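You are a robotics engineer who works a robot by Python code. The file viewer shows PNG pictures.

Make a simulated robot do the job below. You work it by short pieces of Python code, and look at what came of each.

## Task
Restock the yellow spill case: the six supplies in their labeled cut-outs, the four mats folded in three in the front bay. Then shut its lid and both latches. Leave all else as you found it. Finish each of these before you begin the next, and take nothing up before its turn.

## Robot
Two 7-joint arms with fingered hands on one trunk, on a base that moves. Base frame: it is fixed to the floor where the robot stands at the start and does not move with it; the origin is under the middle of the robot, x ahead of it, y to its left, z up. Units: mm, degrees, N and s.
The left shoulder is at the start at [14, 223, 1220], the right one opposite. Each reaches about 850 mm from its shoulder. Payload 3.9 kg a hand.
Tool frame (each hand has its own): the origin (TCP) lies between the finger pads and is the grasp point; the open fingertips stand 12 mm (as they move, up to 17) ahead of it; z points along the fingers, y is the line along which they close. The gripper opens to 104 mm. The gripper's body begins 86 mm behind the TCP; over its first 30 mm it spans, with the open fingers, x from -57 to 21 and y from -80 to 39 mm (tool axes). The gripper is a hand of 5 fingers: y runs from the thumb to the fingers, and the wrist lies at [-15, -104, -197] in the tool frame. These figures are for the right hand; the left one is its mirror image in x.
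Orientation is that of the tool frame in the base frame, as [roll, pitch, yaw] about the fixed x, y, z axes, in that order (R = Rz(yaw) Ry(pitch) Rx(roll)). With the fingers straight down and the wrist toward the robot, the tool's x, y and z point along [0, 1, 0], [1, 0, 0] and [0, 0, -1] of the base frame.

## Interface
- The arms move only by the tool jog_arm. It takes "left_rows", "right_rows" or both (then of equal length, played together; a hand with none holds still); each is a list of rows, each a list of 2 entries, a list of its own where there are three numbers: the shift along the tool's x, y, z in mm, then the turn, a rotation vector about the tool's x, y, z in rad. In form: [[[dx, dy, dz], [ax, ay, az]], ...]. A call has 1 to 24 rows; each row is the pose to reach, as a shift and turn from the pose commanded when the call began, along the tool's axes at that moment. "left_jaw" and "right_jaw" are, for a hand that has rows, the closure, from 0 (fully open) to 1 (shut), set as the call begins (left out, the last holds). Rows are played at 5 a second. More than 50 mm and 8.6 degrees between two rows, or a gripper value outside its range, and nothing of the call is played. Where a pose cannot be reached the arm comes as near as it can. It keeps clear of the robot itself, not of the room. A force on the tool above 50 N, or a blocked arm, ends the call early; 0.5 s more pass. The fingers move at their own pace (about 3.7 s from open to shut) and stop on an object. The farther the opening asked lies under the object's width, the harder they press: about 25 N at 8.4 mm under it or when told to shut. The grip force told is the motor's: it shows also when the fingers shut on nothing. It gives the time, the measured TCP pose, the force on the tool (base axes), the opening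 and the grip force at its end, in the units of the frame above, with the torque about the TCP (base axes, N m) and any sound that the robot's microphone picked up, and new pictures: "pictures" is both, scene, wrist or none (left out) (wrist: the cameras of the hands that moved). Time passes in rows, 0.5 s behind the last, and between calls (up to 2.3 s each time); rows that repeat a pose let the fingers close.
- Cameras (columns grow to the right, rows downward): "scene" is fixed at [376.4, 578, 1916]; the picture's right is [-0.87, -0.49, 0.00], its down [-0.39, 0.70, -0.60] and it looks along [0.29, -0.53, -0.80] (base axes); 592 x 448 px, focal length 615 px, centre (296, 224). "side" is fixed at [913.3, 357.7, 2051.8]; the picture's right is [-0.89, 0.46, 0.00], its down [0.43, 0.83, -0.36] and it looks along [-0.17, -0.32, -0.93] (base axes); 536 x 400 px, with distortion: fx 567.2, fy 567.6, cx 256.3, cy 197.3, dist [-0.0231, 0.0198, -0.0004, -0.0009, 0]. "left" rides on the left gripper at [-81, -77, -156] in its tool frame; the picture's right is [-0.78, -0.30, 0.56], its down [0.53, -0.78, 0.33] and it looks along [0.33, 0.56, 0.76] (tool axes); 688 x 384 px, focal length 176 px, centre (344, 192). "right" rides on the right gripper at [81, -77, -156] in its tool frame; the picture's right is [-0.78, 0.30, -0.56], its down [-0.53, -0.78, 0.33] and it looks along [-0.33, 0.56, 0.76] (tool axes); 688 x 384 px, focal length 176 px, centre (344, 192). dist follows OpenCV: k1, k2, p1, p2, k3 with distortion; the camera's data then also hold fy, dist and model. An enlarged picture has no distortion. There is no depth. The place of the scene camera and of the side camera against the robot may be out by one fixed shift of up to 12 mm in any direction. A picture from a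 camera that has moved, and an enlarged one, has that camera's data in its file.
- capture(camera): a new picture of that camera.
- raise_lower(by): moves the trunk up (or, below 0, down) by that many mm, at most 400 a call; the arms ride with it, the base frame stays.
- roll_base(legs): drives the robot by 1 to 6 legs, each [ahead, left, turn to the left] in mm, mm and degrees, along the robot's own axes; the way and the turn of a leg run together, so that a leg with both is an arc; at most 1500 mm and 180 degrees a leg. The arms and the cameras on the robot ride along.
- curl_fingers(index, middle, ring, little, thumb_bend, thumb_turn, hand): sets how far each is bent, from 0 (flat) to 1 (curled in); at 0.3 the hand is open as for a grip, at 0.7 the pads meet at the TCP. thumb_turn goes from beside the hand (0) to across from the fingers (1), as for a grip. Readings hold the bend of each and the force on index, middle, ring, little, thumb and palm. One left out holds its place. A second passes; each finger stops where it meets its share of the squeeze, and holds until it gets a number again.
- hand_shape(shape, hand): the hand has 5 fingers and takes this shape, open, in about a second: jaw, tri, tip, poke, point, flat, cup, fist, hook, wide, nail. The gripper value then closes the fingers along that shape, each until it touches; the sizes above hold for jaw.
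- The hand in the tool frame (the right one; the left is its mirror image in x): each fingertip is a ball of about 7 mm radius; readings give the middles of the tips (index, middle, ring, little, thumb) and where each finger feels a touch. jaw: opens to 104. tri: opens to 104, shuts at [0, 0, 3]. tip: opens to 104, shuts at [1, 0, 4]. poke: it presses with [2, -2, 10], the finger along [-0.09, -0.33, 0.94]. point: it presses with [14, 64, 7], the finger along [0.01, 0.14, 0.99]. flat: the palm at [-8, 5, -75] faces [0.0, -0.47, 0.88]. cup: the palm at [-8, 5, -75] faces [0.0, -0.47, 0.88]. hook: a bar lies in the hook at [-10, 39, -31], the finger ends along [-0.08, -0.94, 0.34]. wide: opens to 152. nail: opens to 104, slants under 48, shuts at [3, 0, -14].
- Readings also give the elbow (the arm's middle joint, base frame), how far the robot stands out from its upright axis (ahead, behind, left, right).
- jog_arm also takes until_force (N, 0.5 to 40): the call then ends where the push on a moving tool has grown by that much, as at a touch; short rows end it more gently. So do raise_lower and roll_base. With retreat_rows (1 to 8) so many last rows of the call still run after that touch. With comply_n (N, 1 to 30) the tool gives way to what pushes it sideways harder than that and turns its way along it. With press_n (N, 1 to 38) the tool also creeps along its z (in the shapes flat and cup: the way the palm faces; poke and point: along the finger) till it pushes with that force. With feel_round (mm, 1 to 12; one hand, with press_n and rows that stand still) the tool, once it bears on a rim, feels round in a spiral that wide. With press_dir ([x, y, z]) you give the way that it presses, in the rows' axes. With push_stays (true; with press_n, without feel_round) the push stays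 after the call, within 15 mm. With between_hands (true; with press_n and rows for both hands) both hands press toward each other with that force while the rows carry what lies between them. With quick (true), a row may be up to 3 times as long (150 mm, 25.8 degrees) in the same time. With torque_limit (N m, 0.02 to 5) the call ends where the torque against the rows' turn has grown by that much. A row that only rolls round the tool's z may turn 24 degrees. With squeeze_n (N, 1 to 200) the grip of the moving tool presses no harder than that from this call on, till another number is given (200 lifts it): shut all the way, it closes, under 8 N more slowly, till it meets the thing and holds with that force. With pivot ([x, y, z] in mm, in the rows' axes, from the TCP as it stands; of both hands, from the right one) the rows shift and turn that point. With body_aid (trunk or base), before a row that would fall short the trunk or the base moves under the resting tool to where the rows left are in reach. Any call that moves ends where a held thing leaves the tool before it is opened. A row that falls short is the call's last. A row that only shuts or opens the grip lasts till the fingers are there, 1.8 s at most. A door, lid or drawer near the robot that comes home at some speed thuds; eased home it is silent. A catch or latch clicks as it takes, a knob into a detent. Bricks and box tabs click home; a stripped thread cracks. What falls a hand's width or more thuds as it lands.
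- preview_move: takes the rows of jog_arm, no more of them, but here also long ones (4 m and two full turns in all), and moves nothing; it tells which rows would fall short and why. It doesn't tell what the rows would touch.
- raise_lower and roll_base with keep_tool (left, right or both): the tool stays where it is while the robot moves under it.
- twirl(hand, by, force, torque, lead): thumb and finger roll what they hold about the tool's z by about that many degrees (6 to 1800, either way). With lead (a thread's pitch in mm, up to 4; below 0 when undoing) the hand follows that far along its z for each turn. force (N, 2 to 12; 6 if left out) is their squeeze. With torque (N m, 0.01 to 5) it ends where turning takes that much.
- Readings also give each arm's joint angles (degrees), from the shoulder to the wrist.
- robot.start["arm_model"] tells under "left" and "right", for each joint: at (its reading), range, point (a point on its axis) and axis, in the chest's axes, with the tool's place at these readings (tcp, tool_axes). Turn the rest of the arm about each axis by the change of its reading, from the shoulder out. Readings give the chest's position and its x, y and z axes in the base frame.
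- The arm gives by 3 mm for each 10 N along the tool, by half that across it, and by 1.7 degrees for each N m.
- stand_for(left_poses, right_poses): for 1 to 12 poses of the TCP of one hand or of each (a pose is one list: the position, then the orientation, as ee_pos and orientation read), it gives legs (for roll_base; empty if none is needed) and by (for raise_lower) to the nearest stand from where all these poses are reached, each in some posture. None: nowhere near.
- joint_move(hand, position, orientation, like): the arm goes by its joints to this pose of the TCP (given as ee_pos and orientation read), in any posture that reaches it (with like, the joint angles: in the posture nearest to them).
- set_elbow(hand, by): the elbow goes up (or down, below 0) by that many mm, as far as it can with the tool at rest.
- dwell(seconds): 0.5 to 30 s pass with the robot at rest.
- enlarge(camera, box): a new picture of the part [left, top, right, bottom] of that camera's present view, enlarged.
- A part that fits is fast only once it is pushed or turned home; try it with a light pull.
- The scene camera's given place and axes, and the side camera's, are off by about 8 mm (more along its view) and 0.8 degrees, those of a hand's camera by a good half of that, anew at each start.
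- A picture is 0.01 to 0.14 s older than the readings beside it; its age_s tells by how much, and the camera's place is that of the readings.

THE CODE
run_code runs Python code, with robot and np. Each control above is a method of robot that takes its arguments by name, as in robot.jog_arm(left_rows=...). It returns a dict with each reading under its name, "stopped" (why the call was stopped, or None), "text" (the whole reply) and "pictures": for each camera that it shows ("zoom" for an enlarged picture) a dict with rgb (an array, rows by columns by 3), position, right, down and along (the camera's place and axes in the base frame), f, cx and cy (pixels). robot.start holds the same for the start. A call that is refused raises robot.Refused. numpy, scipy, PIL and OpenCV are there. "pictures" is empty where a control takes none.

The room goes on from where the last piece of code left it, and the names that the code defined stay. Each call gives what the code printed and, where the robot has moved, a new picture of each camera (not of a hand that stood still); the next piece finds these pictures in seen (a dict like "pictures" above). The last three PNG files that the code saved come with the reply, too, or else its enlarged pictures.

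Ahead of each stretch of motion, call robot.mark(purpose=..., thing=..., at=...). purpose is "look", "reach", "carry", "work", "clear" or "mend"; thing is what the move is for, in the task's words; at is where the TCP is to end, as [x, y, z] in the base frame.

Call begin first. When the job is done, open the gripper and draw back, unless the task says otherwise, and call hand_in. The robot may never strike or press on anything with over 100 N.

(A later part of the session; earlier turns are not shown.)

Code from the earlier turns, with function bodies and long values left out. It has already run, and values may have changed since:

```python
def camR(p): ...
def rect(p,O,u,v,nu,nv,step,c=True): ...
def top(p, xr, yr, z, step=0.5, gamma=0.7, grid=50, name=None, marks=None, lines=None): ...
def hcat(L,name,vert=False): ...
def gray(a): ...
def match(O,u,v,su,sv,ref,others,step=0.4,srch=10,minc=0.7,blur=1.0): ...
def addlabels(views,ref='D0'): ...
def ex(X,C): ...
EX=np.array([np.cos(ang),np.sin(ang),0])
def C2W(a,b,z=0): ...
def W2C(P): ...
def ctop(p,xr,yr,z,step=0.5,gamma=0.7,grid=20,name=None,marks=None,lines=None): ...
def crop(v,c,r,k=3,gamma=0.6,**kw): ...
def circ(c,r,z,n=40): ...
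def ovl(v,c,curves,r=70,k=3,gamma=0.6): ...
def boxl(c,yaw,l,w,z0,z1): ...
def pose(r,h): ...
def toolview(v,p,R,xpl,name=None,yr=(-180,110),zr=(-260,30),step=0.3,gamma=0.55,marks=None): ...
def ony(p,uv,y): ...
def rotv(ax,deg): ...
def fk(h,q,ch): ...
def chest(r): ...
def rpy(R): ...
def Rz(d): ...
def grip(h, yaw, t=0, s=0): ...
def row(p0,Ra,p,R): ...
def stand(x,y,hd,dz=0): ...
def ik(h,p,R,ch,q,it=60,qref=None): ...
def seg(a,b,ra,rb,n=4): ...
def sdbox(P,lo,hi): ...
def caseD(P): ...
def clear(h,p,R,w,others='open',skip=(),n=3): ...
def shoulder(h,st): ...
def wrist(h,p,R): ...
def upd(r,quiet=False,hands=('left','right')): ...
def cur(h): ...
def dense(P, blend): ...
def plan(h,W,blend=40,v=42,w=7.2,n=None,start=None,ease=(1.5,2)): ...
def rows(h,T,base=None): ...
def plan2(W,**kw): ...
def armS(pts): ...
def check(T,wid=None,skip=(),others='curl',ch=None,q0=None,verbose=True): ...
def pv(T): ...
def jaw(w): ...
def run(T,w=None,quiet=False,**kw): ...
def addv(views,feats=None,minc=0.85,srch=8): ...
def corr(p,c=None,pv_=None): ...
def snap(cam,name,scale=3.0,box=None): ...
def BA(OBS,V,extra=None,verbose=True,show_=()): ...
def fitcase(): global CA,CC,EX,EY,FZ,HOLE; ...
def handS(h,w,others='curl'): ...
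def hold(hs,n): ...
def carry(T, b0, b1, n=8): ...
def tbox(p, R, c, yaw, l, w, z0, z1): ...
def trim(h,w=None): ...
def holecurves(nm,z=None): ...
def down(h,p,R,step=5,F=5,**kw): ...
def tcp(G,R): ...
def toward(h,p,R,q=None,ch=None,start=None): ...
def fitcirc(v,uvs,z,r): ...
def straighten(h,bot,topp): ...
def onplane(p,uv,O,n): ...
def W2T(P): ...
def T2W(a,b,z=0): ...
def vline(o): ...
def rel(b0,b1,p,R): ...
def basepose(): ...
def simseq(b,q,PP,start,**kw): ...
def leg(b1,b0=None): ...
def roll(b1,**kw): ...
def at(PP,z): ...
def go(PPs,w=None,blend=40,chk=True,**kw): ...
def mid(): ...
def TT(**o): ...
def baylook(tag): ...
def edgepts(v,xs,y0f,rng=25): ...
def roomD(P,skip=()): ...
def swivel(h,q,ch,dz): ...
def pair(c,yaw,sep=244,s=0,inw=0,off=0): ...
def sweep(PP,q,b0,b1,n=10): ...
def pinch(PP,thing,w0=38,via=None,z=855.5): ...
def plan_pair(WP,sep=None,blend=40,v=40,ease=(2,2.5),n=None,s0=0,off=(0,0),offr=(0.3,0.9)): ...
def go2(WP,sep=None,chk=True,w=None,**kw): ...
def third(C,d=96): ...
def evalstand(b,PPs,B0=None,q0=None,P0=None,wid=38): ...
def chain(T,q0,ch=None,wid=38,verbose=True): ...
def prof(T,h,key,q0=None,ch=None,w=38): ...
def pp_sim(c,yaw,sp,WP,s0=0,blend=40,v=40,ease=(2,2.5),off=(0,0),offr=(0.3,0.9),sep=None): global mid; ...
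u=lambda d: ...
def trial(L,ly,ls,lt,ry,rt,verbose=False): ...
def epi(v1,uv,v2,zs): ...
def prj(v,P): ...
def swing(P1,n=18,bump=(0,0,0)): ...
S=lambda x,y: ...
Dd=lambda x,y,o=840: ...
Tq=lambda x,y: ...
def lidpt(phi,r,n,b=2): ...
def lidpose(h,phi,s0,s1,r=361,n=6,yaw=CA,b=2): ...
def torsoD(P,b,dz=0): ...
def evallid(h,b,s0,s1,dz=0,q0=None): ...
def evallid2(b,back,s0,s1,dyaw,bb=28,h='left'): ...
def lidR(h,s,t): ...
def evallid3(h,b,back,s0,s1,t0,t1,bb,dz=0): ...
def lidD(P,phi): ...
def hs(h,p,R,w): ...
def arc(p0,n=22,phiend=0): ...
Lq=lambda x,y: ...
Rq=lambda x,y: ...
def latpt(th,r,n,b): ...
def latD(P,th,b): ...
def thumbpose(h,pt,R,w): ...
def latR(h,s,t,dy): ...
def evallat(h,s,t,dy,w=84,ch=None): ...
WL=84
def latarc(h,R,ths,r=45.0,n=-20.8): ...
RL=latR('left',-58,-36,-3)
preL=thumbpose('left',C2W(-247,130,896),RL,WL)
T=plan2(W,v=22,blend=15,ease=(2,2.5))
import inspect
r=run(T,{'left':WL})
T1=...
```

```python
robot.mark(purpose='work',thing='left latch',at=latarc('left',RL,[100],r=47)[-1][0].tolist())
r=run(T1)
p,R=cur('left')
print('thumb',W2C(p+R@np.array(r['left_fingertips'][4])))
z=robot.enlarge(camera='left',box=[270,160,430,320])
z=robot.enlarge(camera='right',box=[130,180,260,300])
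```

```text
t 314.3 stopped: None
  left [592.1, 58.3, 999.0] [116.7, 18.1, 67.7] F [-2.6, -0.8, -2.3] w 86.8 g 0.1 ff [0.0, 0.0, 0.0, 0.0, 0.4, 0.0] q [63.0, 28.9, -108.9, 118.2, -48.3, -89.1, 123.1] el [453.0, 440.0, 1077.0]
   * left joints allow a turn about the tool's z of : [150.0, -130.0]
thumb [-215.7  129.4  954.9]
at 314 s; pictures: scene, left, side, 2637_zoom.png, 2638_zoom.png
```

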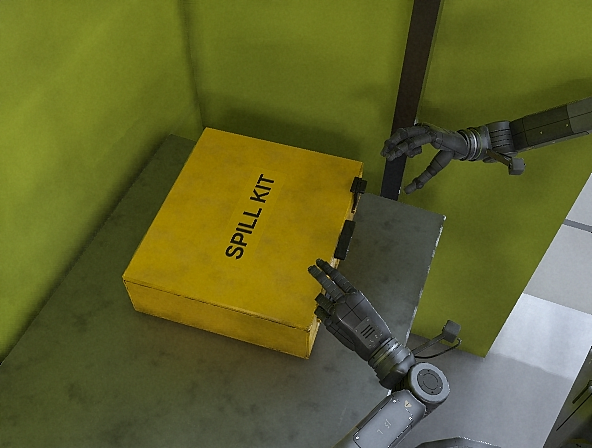

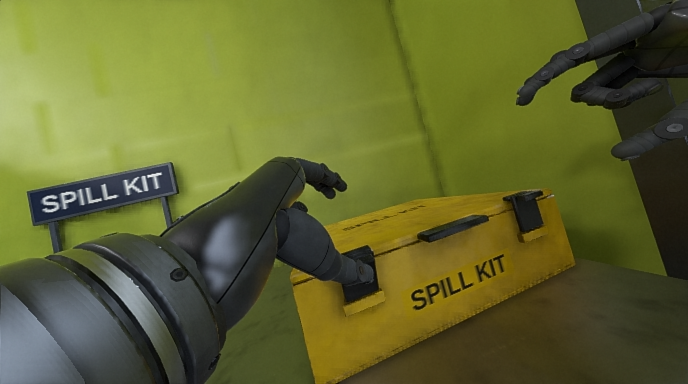

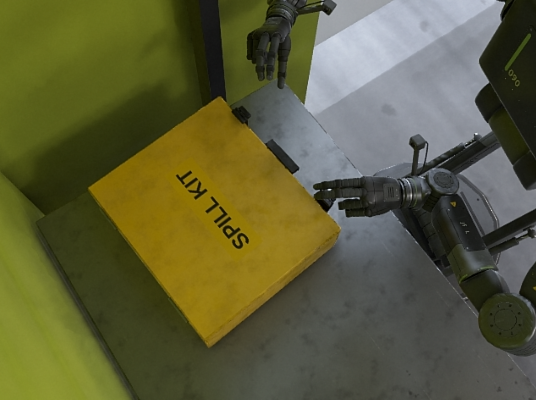

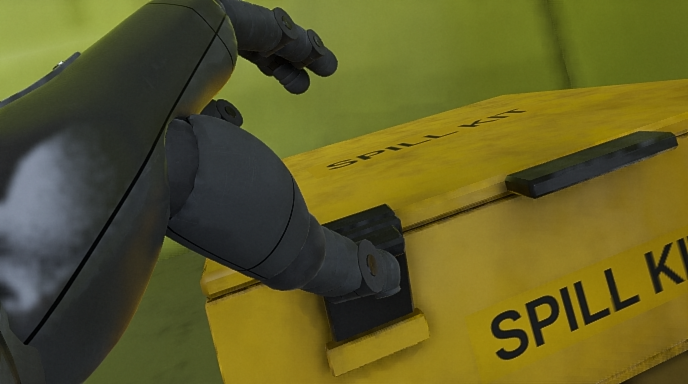

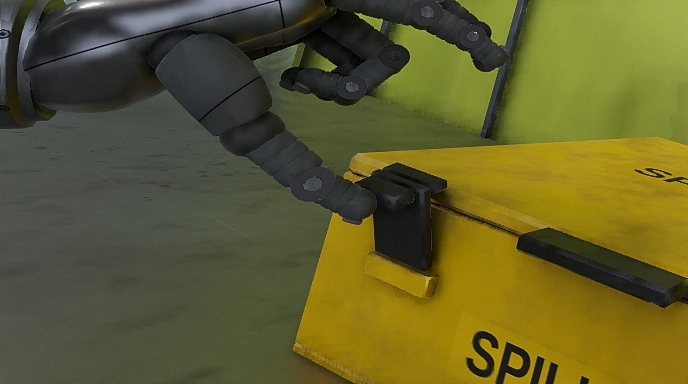

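```python
r=run({'left':latarc('left',RL,[75,80,85,89,93,97,100],r=47)},until_force=7)
print([l for l in r['text'].split('\n') if 'sound' in l.lower() or 'click' in l.lower() or 'heard' in l.lower()])
p,R=cur('left')
print('thumb',W2C(p+R@np.array(r['left_fingertips'][4])))
z=robot.enlarge(camera='left',box=[270,160,430,320])
z=robot.enlarge(camera='right',box=[130,180,260,300])
```

```text
t 316.3 stopped: None
  left [611.2, 62.7, 1014.2] [117.3, 18.2, 67.2] F [-8.9, -0.7, -2.1] w 85.7 g 0.1 ff [0.0, 0.0, 0.0, 0.0, 6.5, 0.0] q [66.3, 31.0, -107.6, 118.4, -44.7, -85.2, 124.3] el [457.0, 450.0, 1095.0]
   * left joints allow a turn about the tool's z of : [150.0, -130.0]
   * heard : click
['heard: click']
thumb [-201.5  130.2  967.5]
at 316 s; pictures: scene, left, side, 2641_zoom.png, 2642_zoom.png
```

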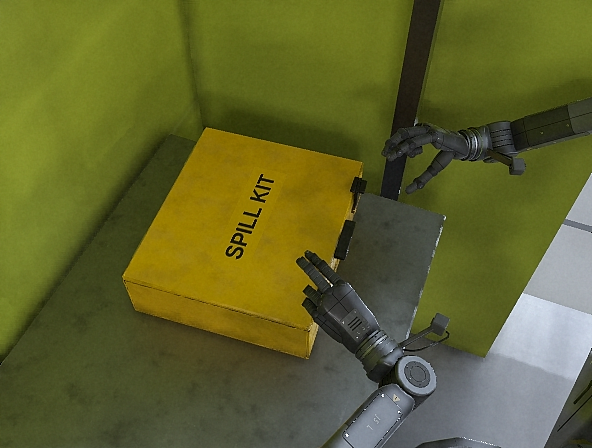

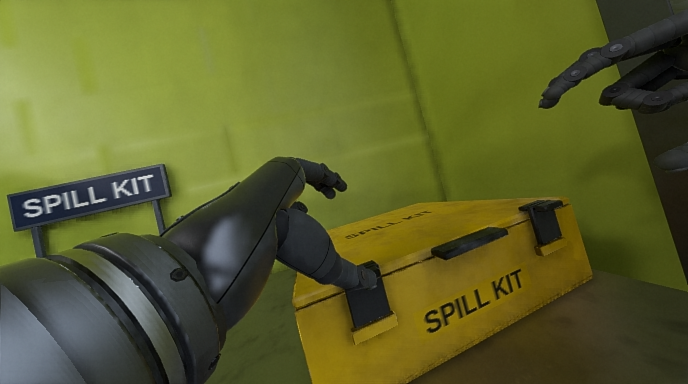

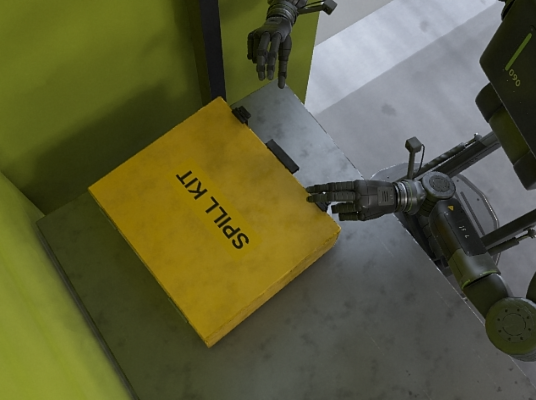

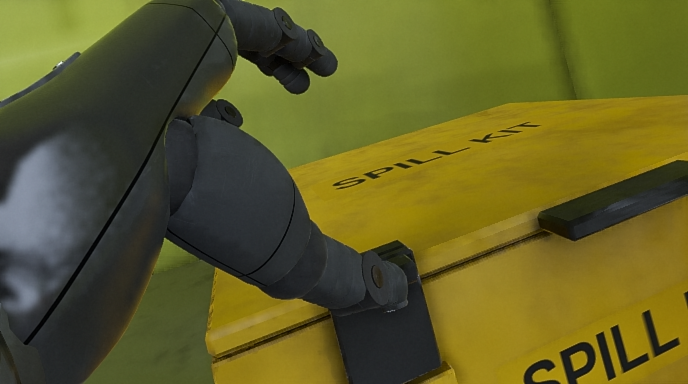

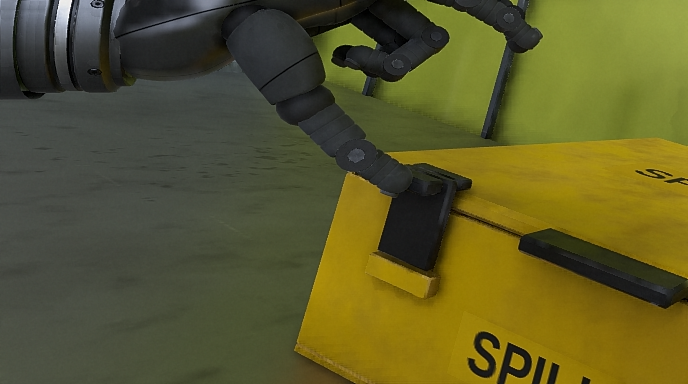

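```python
pL,RLc=cur('left'); pR,RRc=cur('right')
ex=np.array(EX,float); ex=np.append(ex,0)[:3]
d=-ex*105+np.array([0,0,45.])
fr=[0.07,0.22,0.42,0.63,0.82,0.95,1.0]
T2={'left':[(pL+d*f,RLc) for f in fr],'right':[(pR,RRc) for f in fr]}
print(pv(T2)['text'])
robot.mark(purpose='clear',thing='spill case',at=(pL+d).tolist())
r=run(T2,{'left':104,'right':104})
z=robot.enlarge(camera='left',box=[320,170,580,340])
z=robot.enlarge(camera='right',box=[160,210,420,384])
z=robot.enlarge(camera='side',box=[190,70,370,260])
```

```text
preview: ['every row is in reach']
every row is in reach
left fingertips at the last pose, as now bent (base frame): [[538.0, 35.0, 1100.0], [545.0, 51.0, 1095.0], [476.0, 88.0, 1067.0], [474.0, 102.0, 1066.0], [485.0, 33.0, 1011.0]]
right fingertips at the last pose, as now bent (base frame): [[600.0, -178.0, 1091.0], [614.0, -188.0, 1087.0], [571.0, -254.0, 1057.0], [576.0, -265.0, 1055.0], [560.0, -199.0, 1004.0]]
t 318.9 stopped: None
  left [513.4, 40.6, 1057.3] [116.6, 18.1, 67.5] F [-2.1, -0.5, -2.0] w 100.4 g 0.0 ff [0.1, 0.0, 0.0, 0.1, 0.1, 0.1] q [56.7, 23.7, -102.4, 132.8, -50.9, -98.6, 103.7] el [443.0, 413.0, 1045.0]
  right [581.9, -193.8, 1048.5] [114.4, -17.9, 141.4] F [-0.2, 4.7, -0.4] w 98.6 g 0.1 ff [0.0, 0.0, 0.0, 0.1, 0.1, 0.1] q [88.5, 70.8, -122.5, 94.1, -130.7, -54.4, -131.3] el [208.0, -428.0, 1205.0]
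   * left joints allow a turn about the tool's z of : [190.0, -70.0]
   * right joints allow a turn about the tool's z of : [50.0, -80.0]
at 319 s; pictures: scene, right, left, side, 2646_zoom.png, 2647_zoom.png, 2648_zoom.png
```

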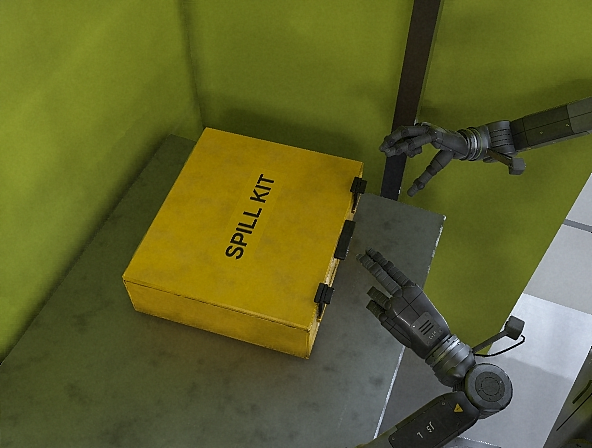

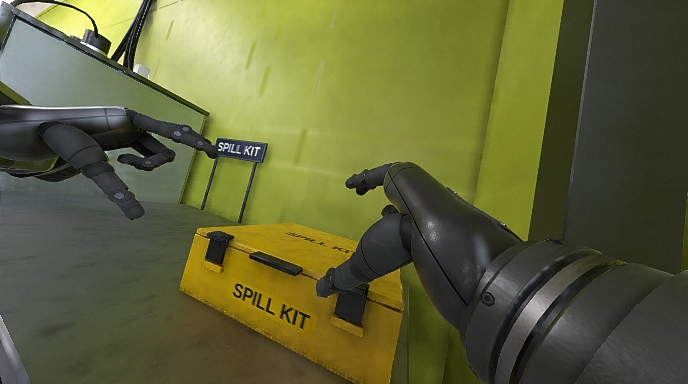

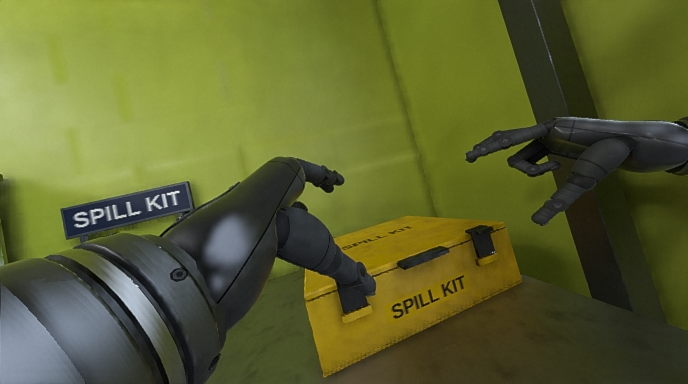

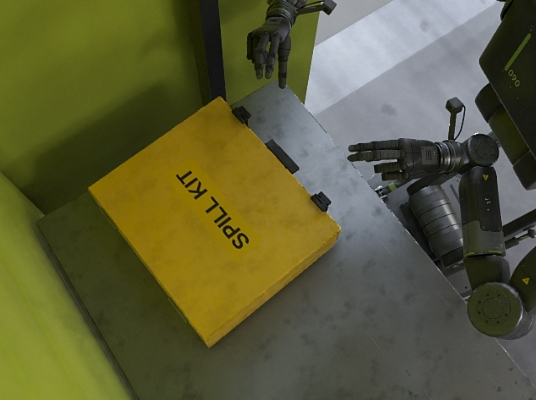

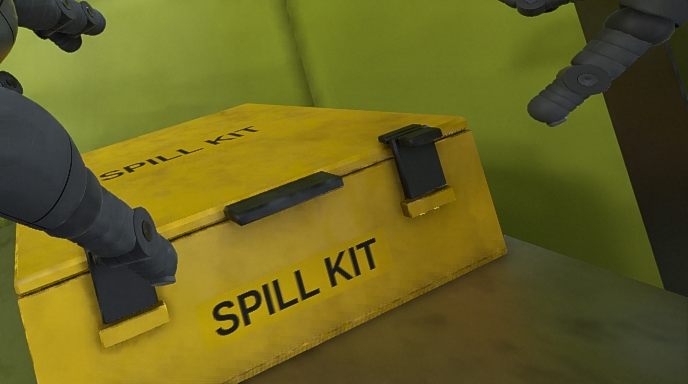

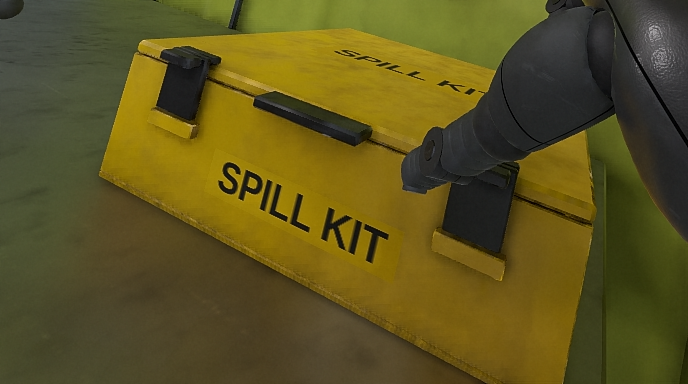

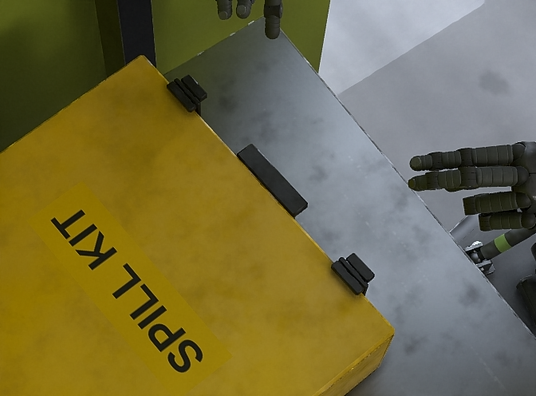

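Request:
hand_in()

```text
Handed in.
```

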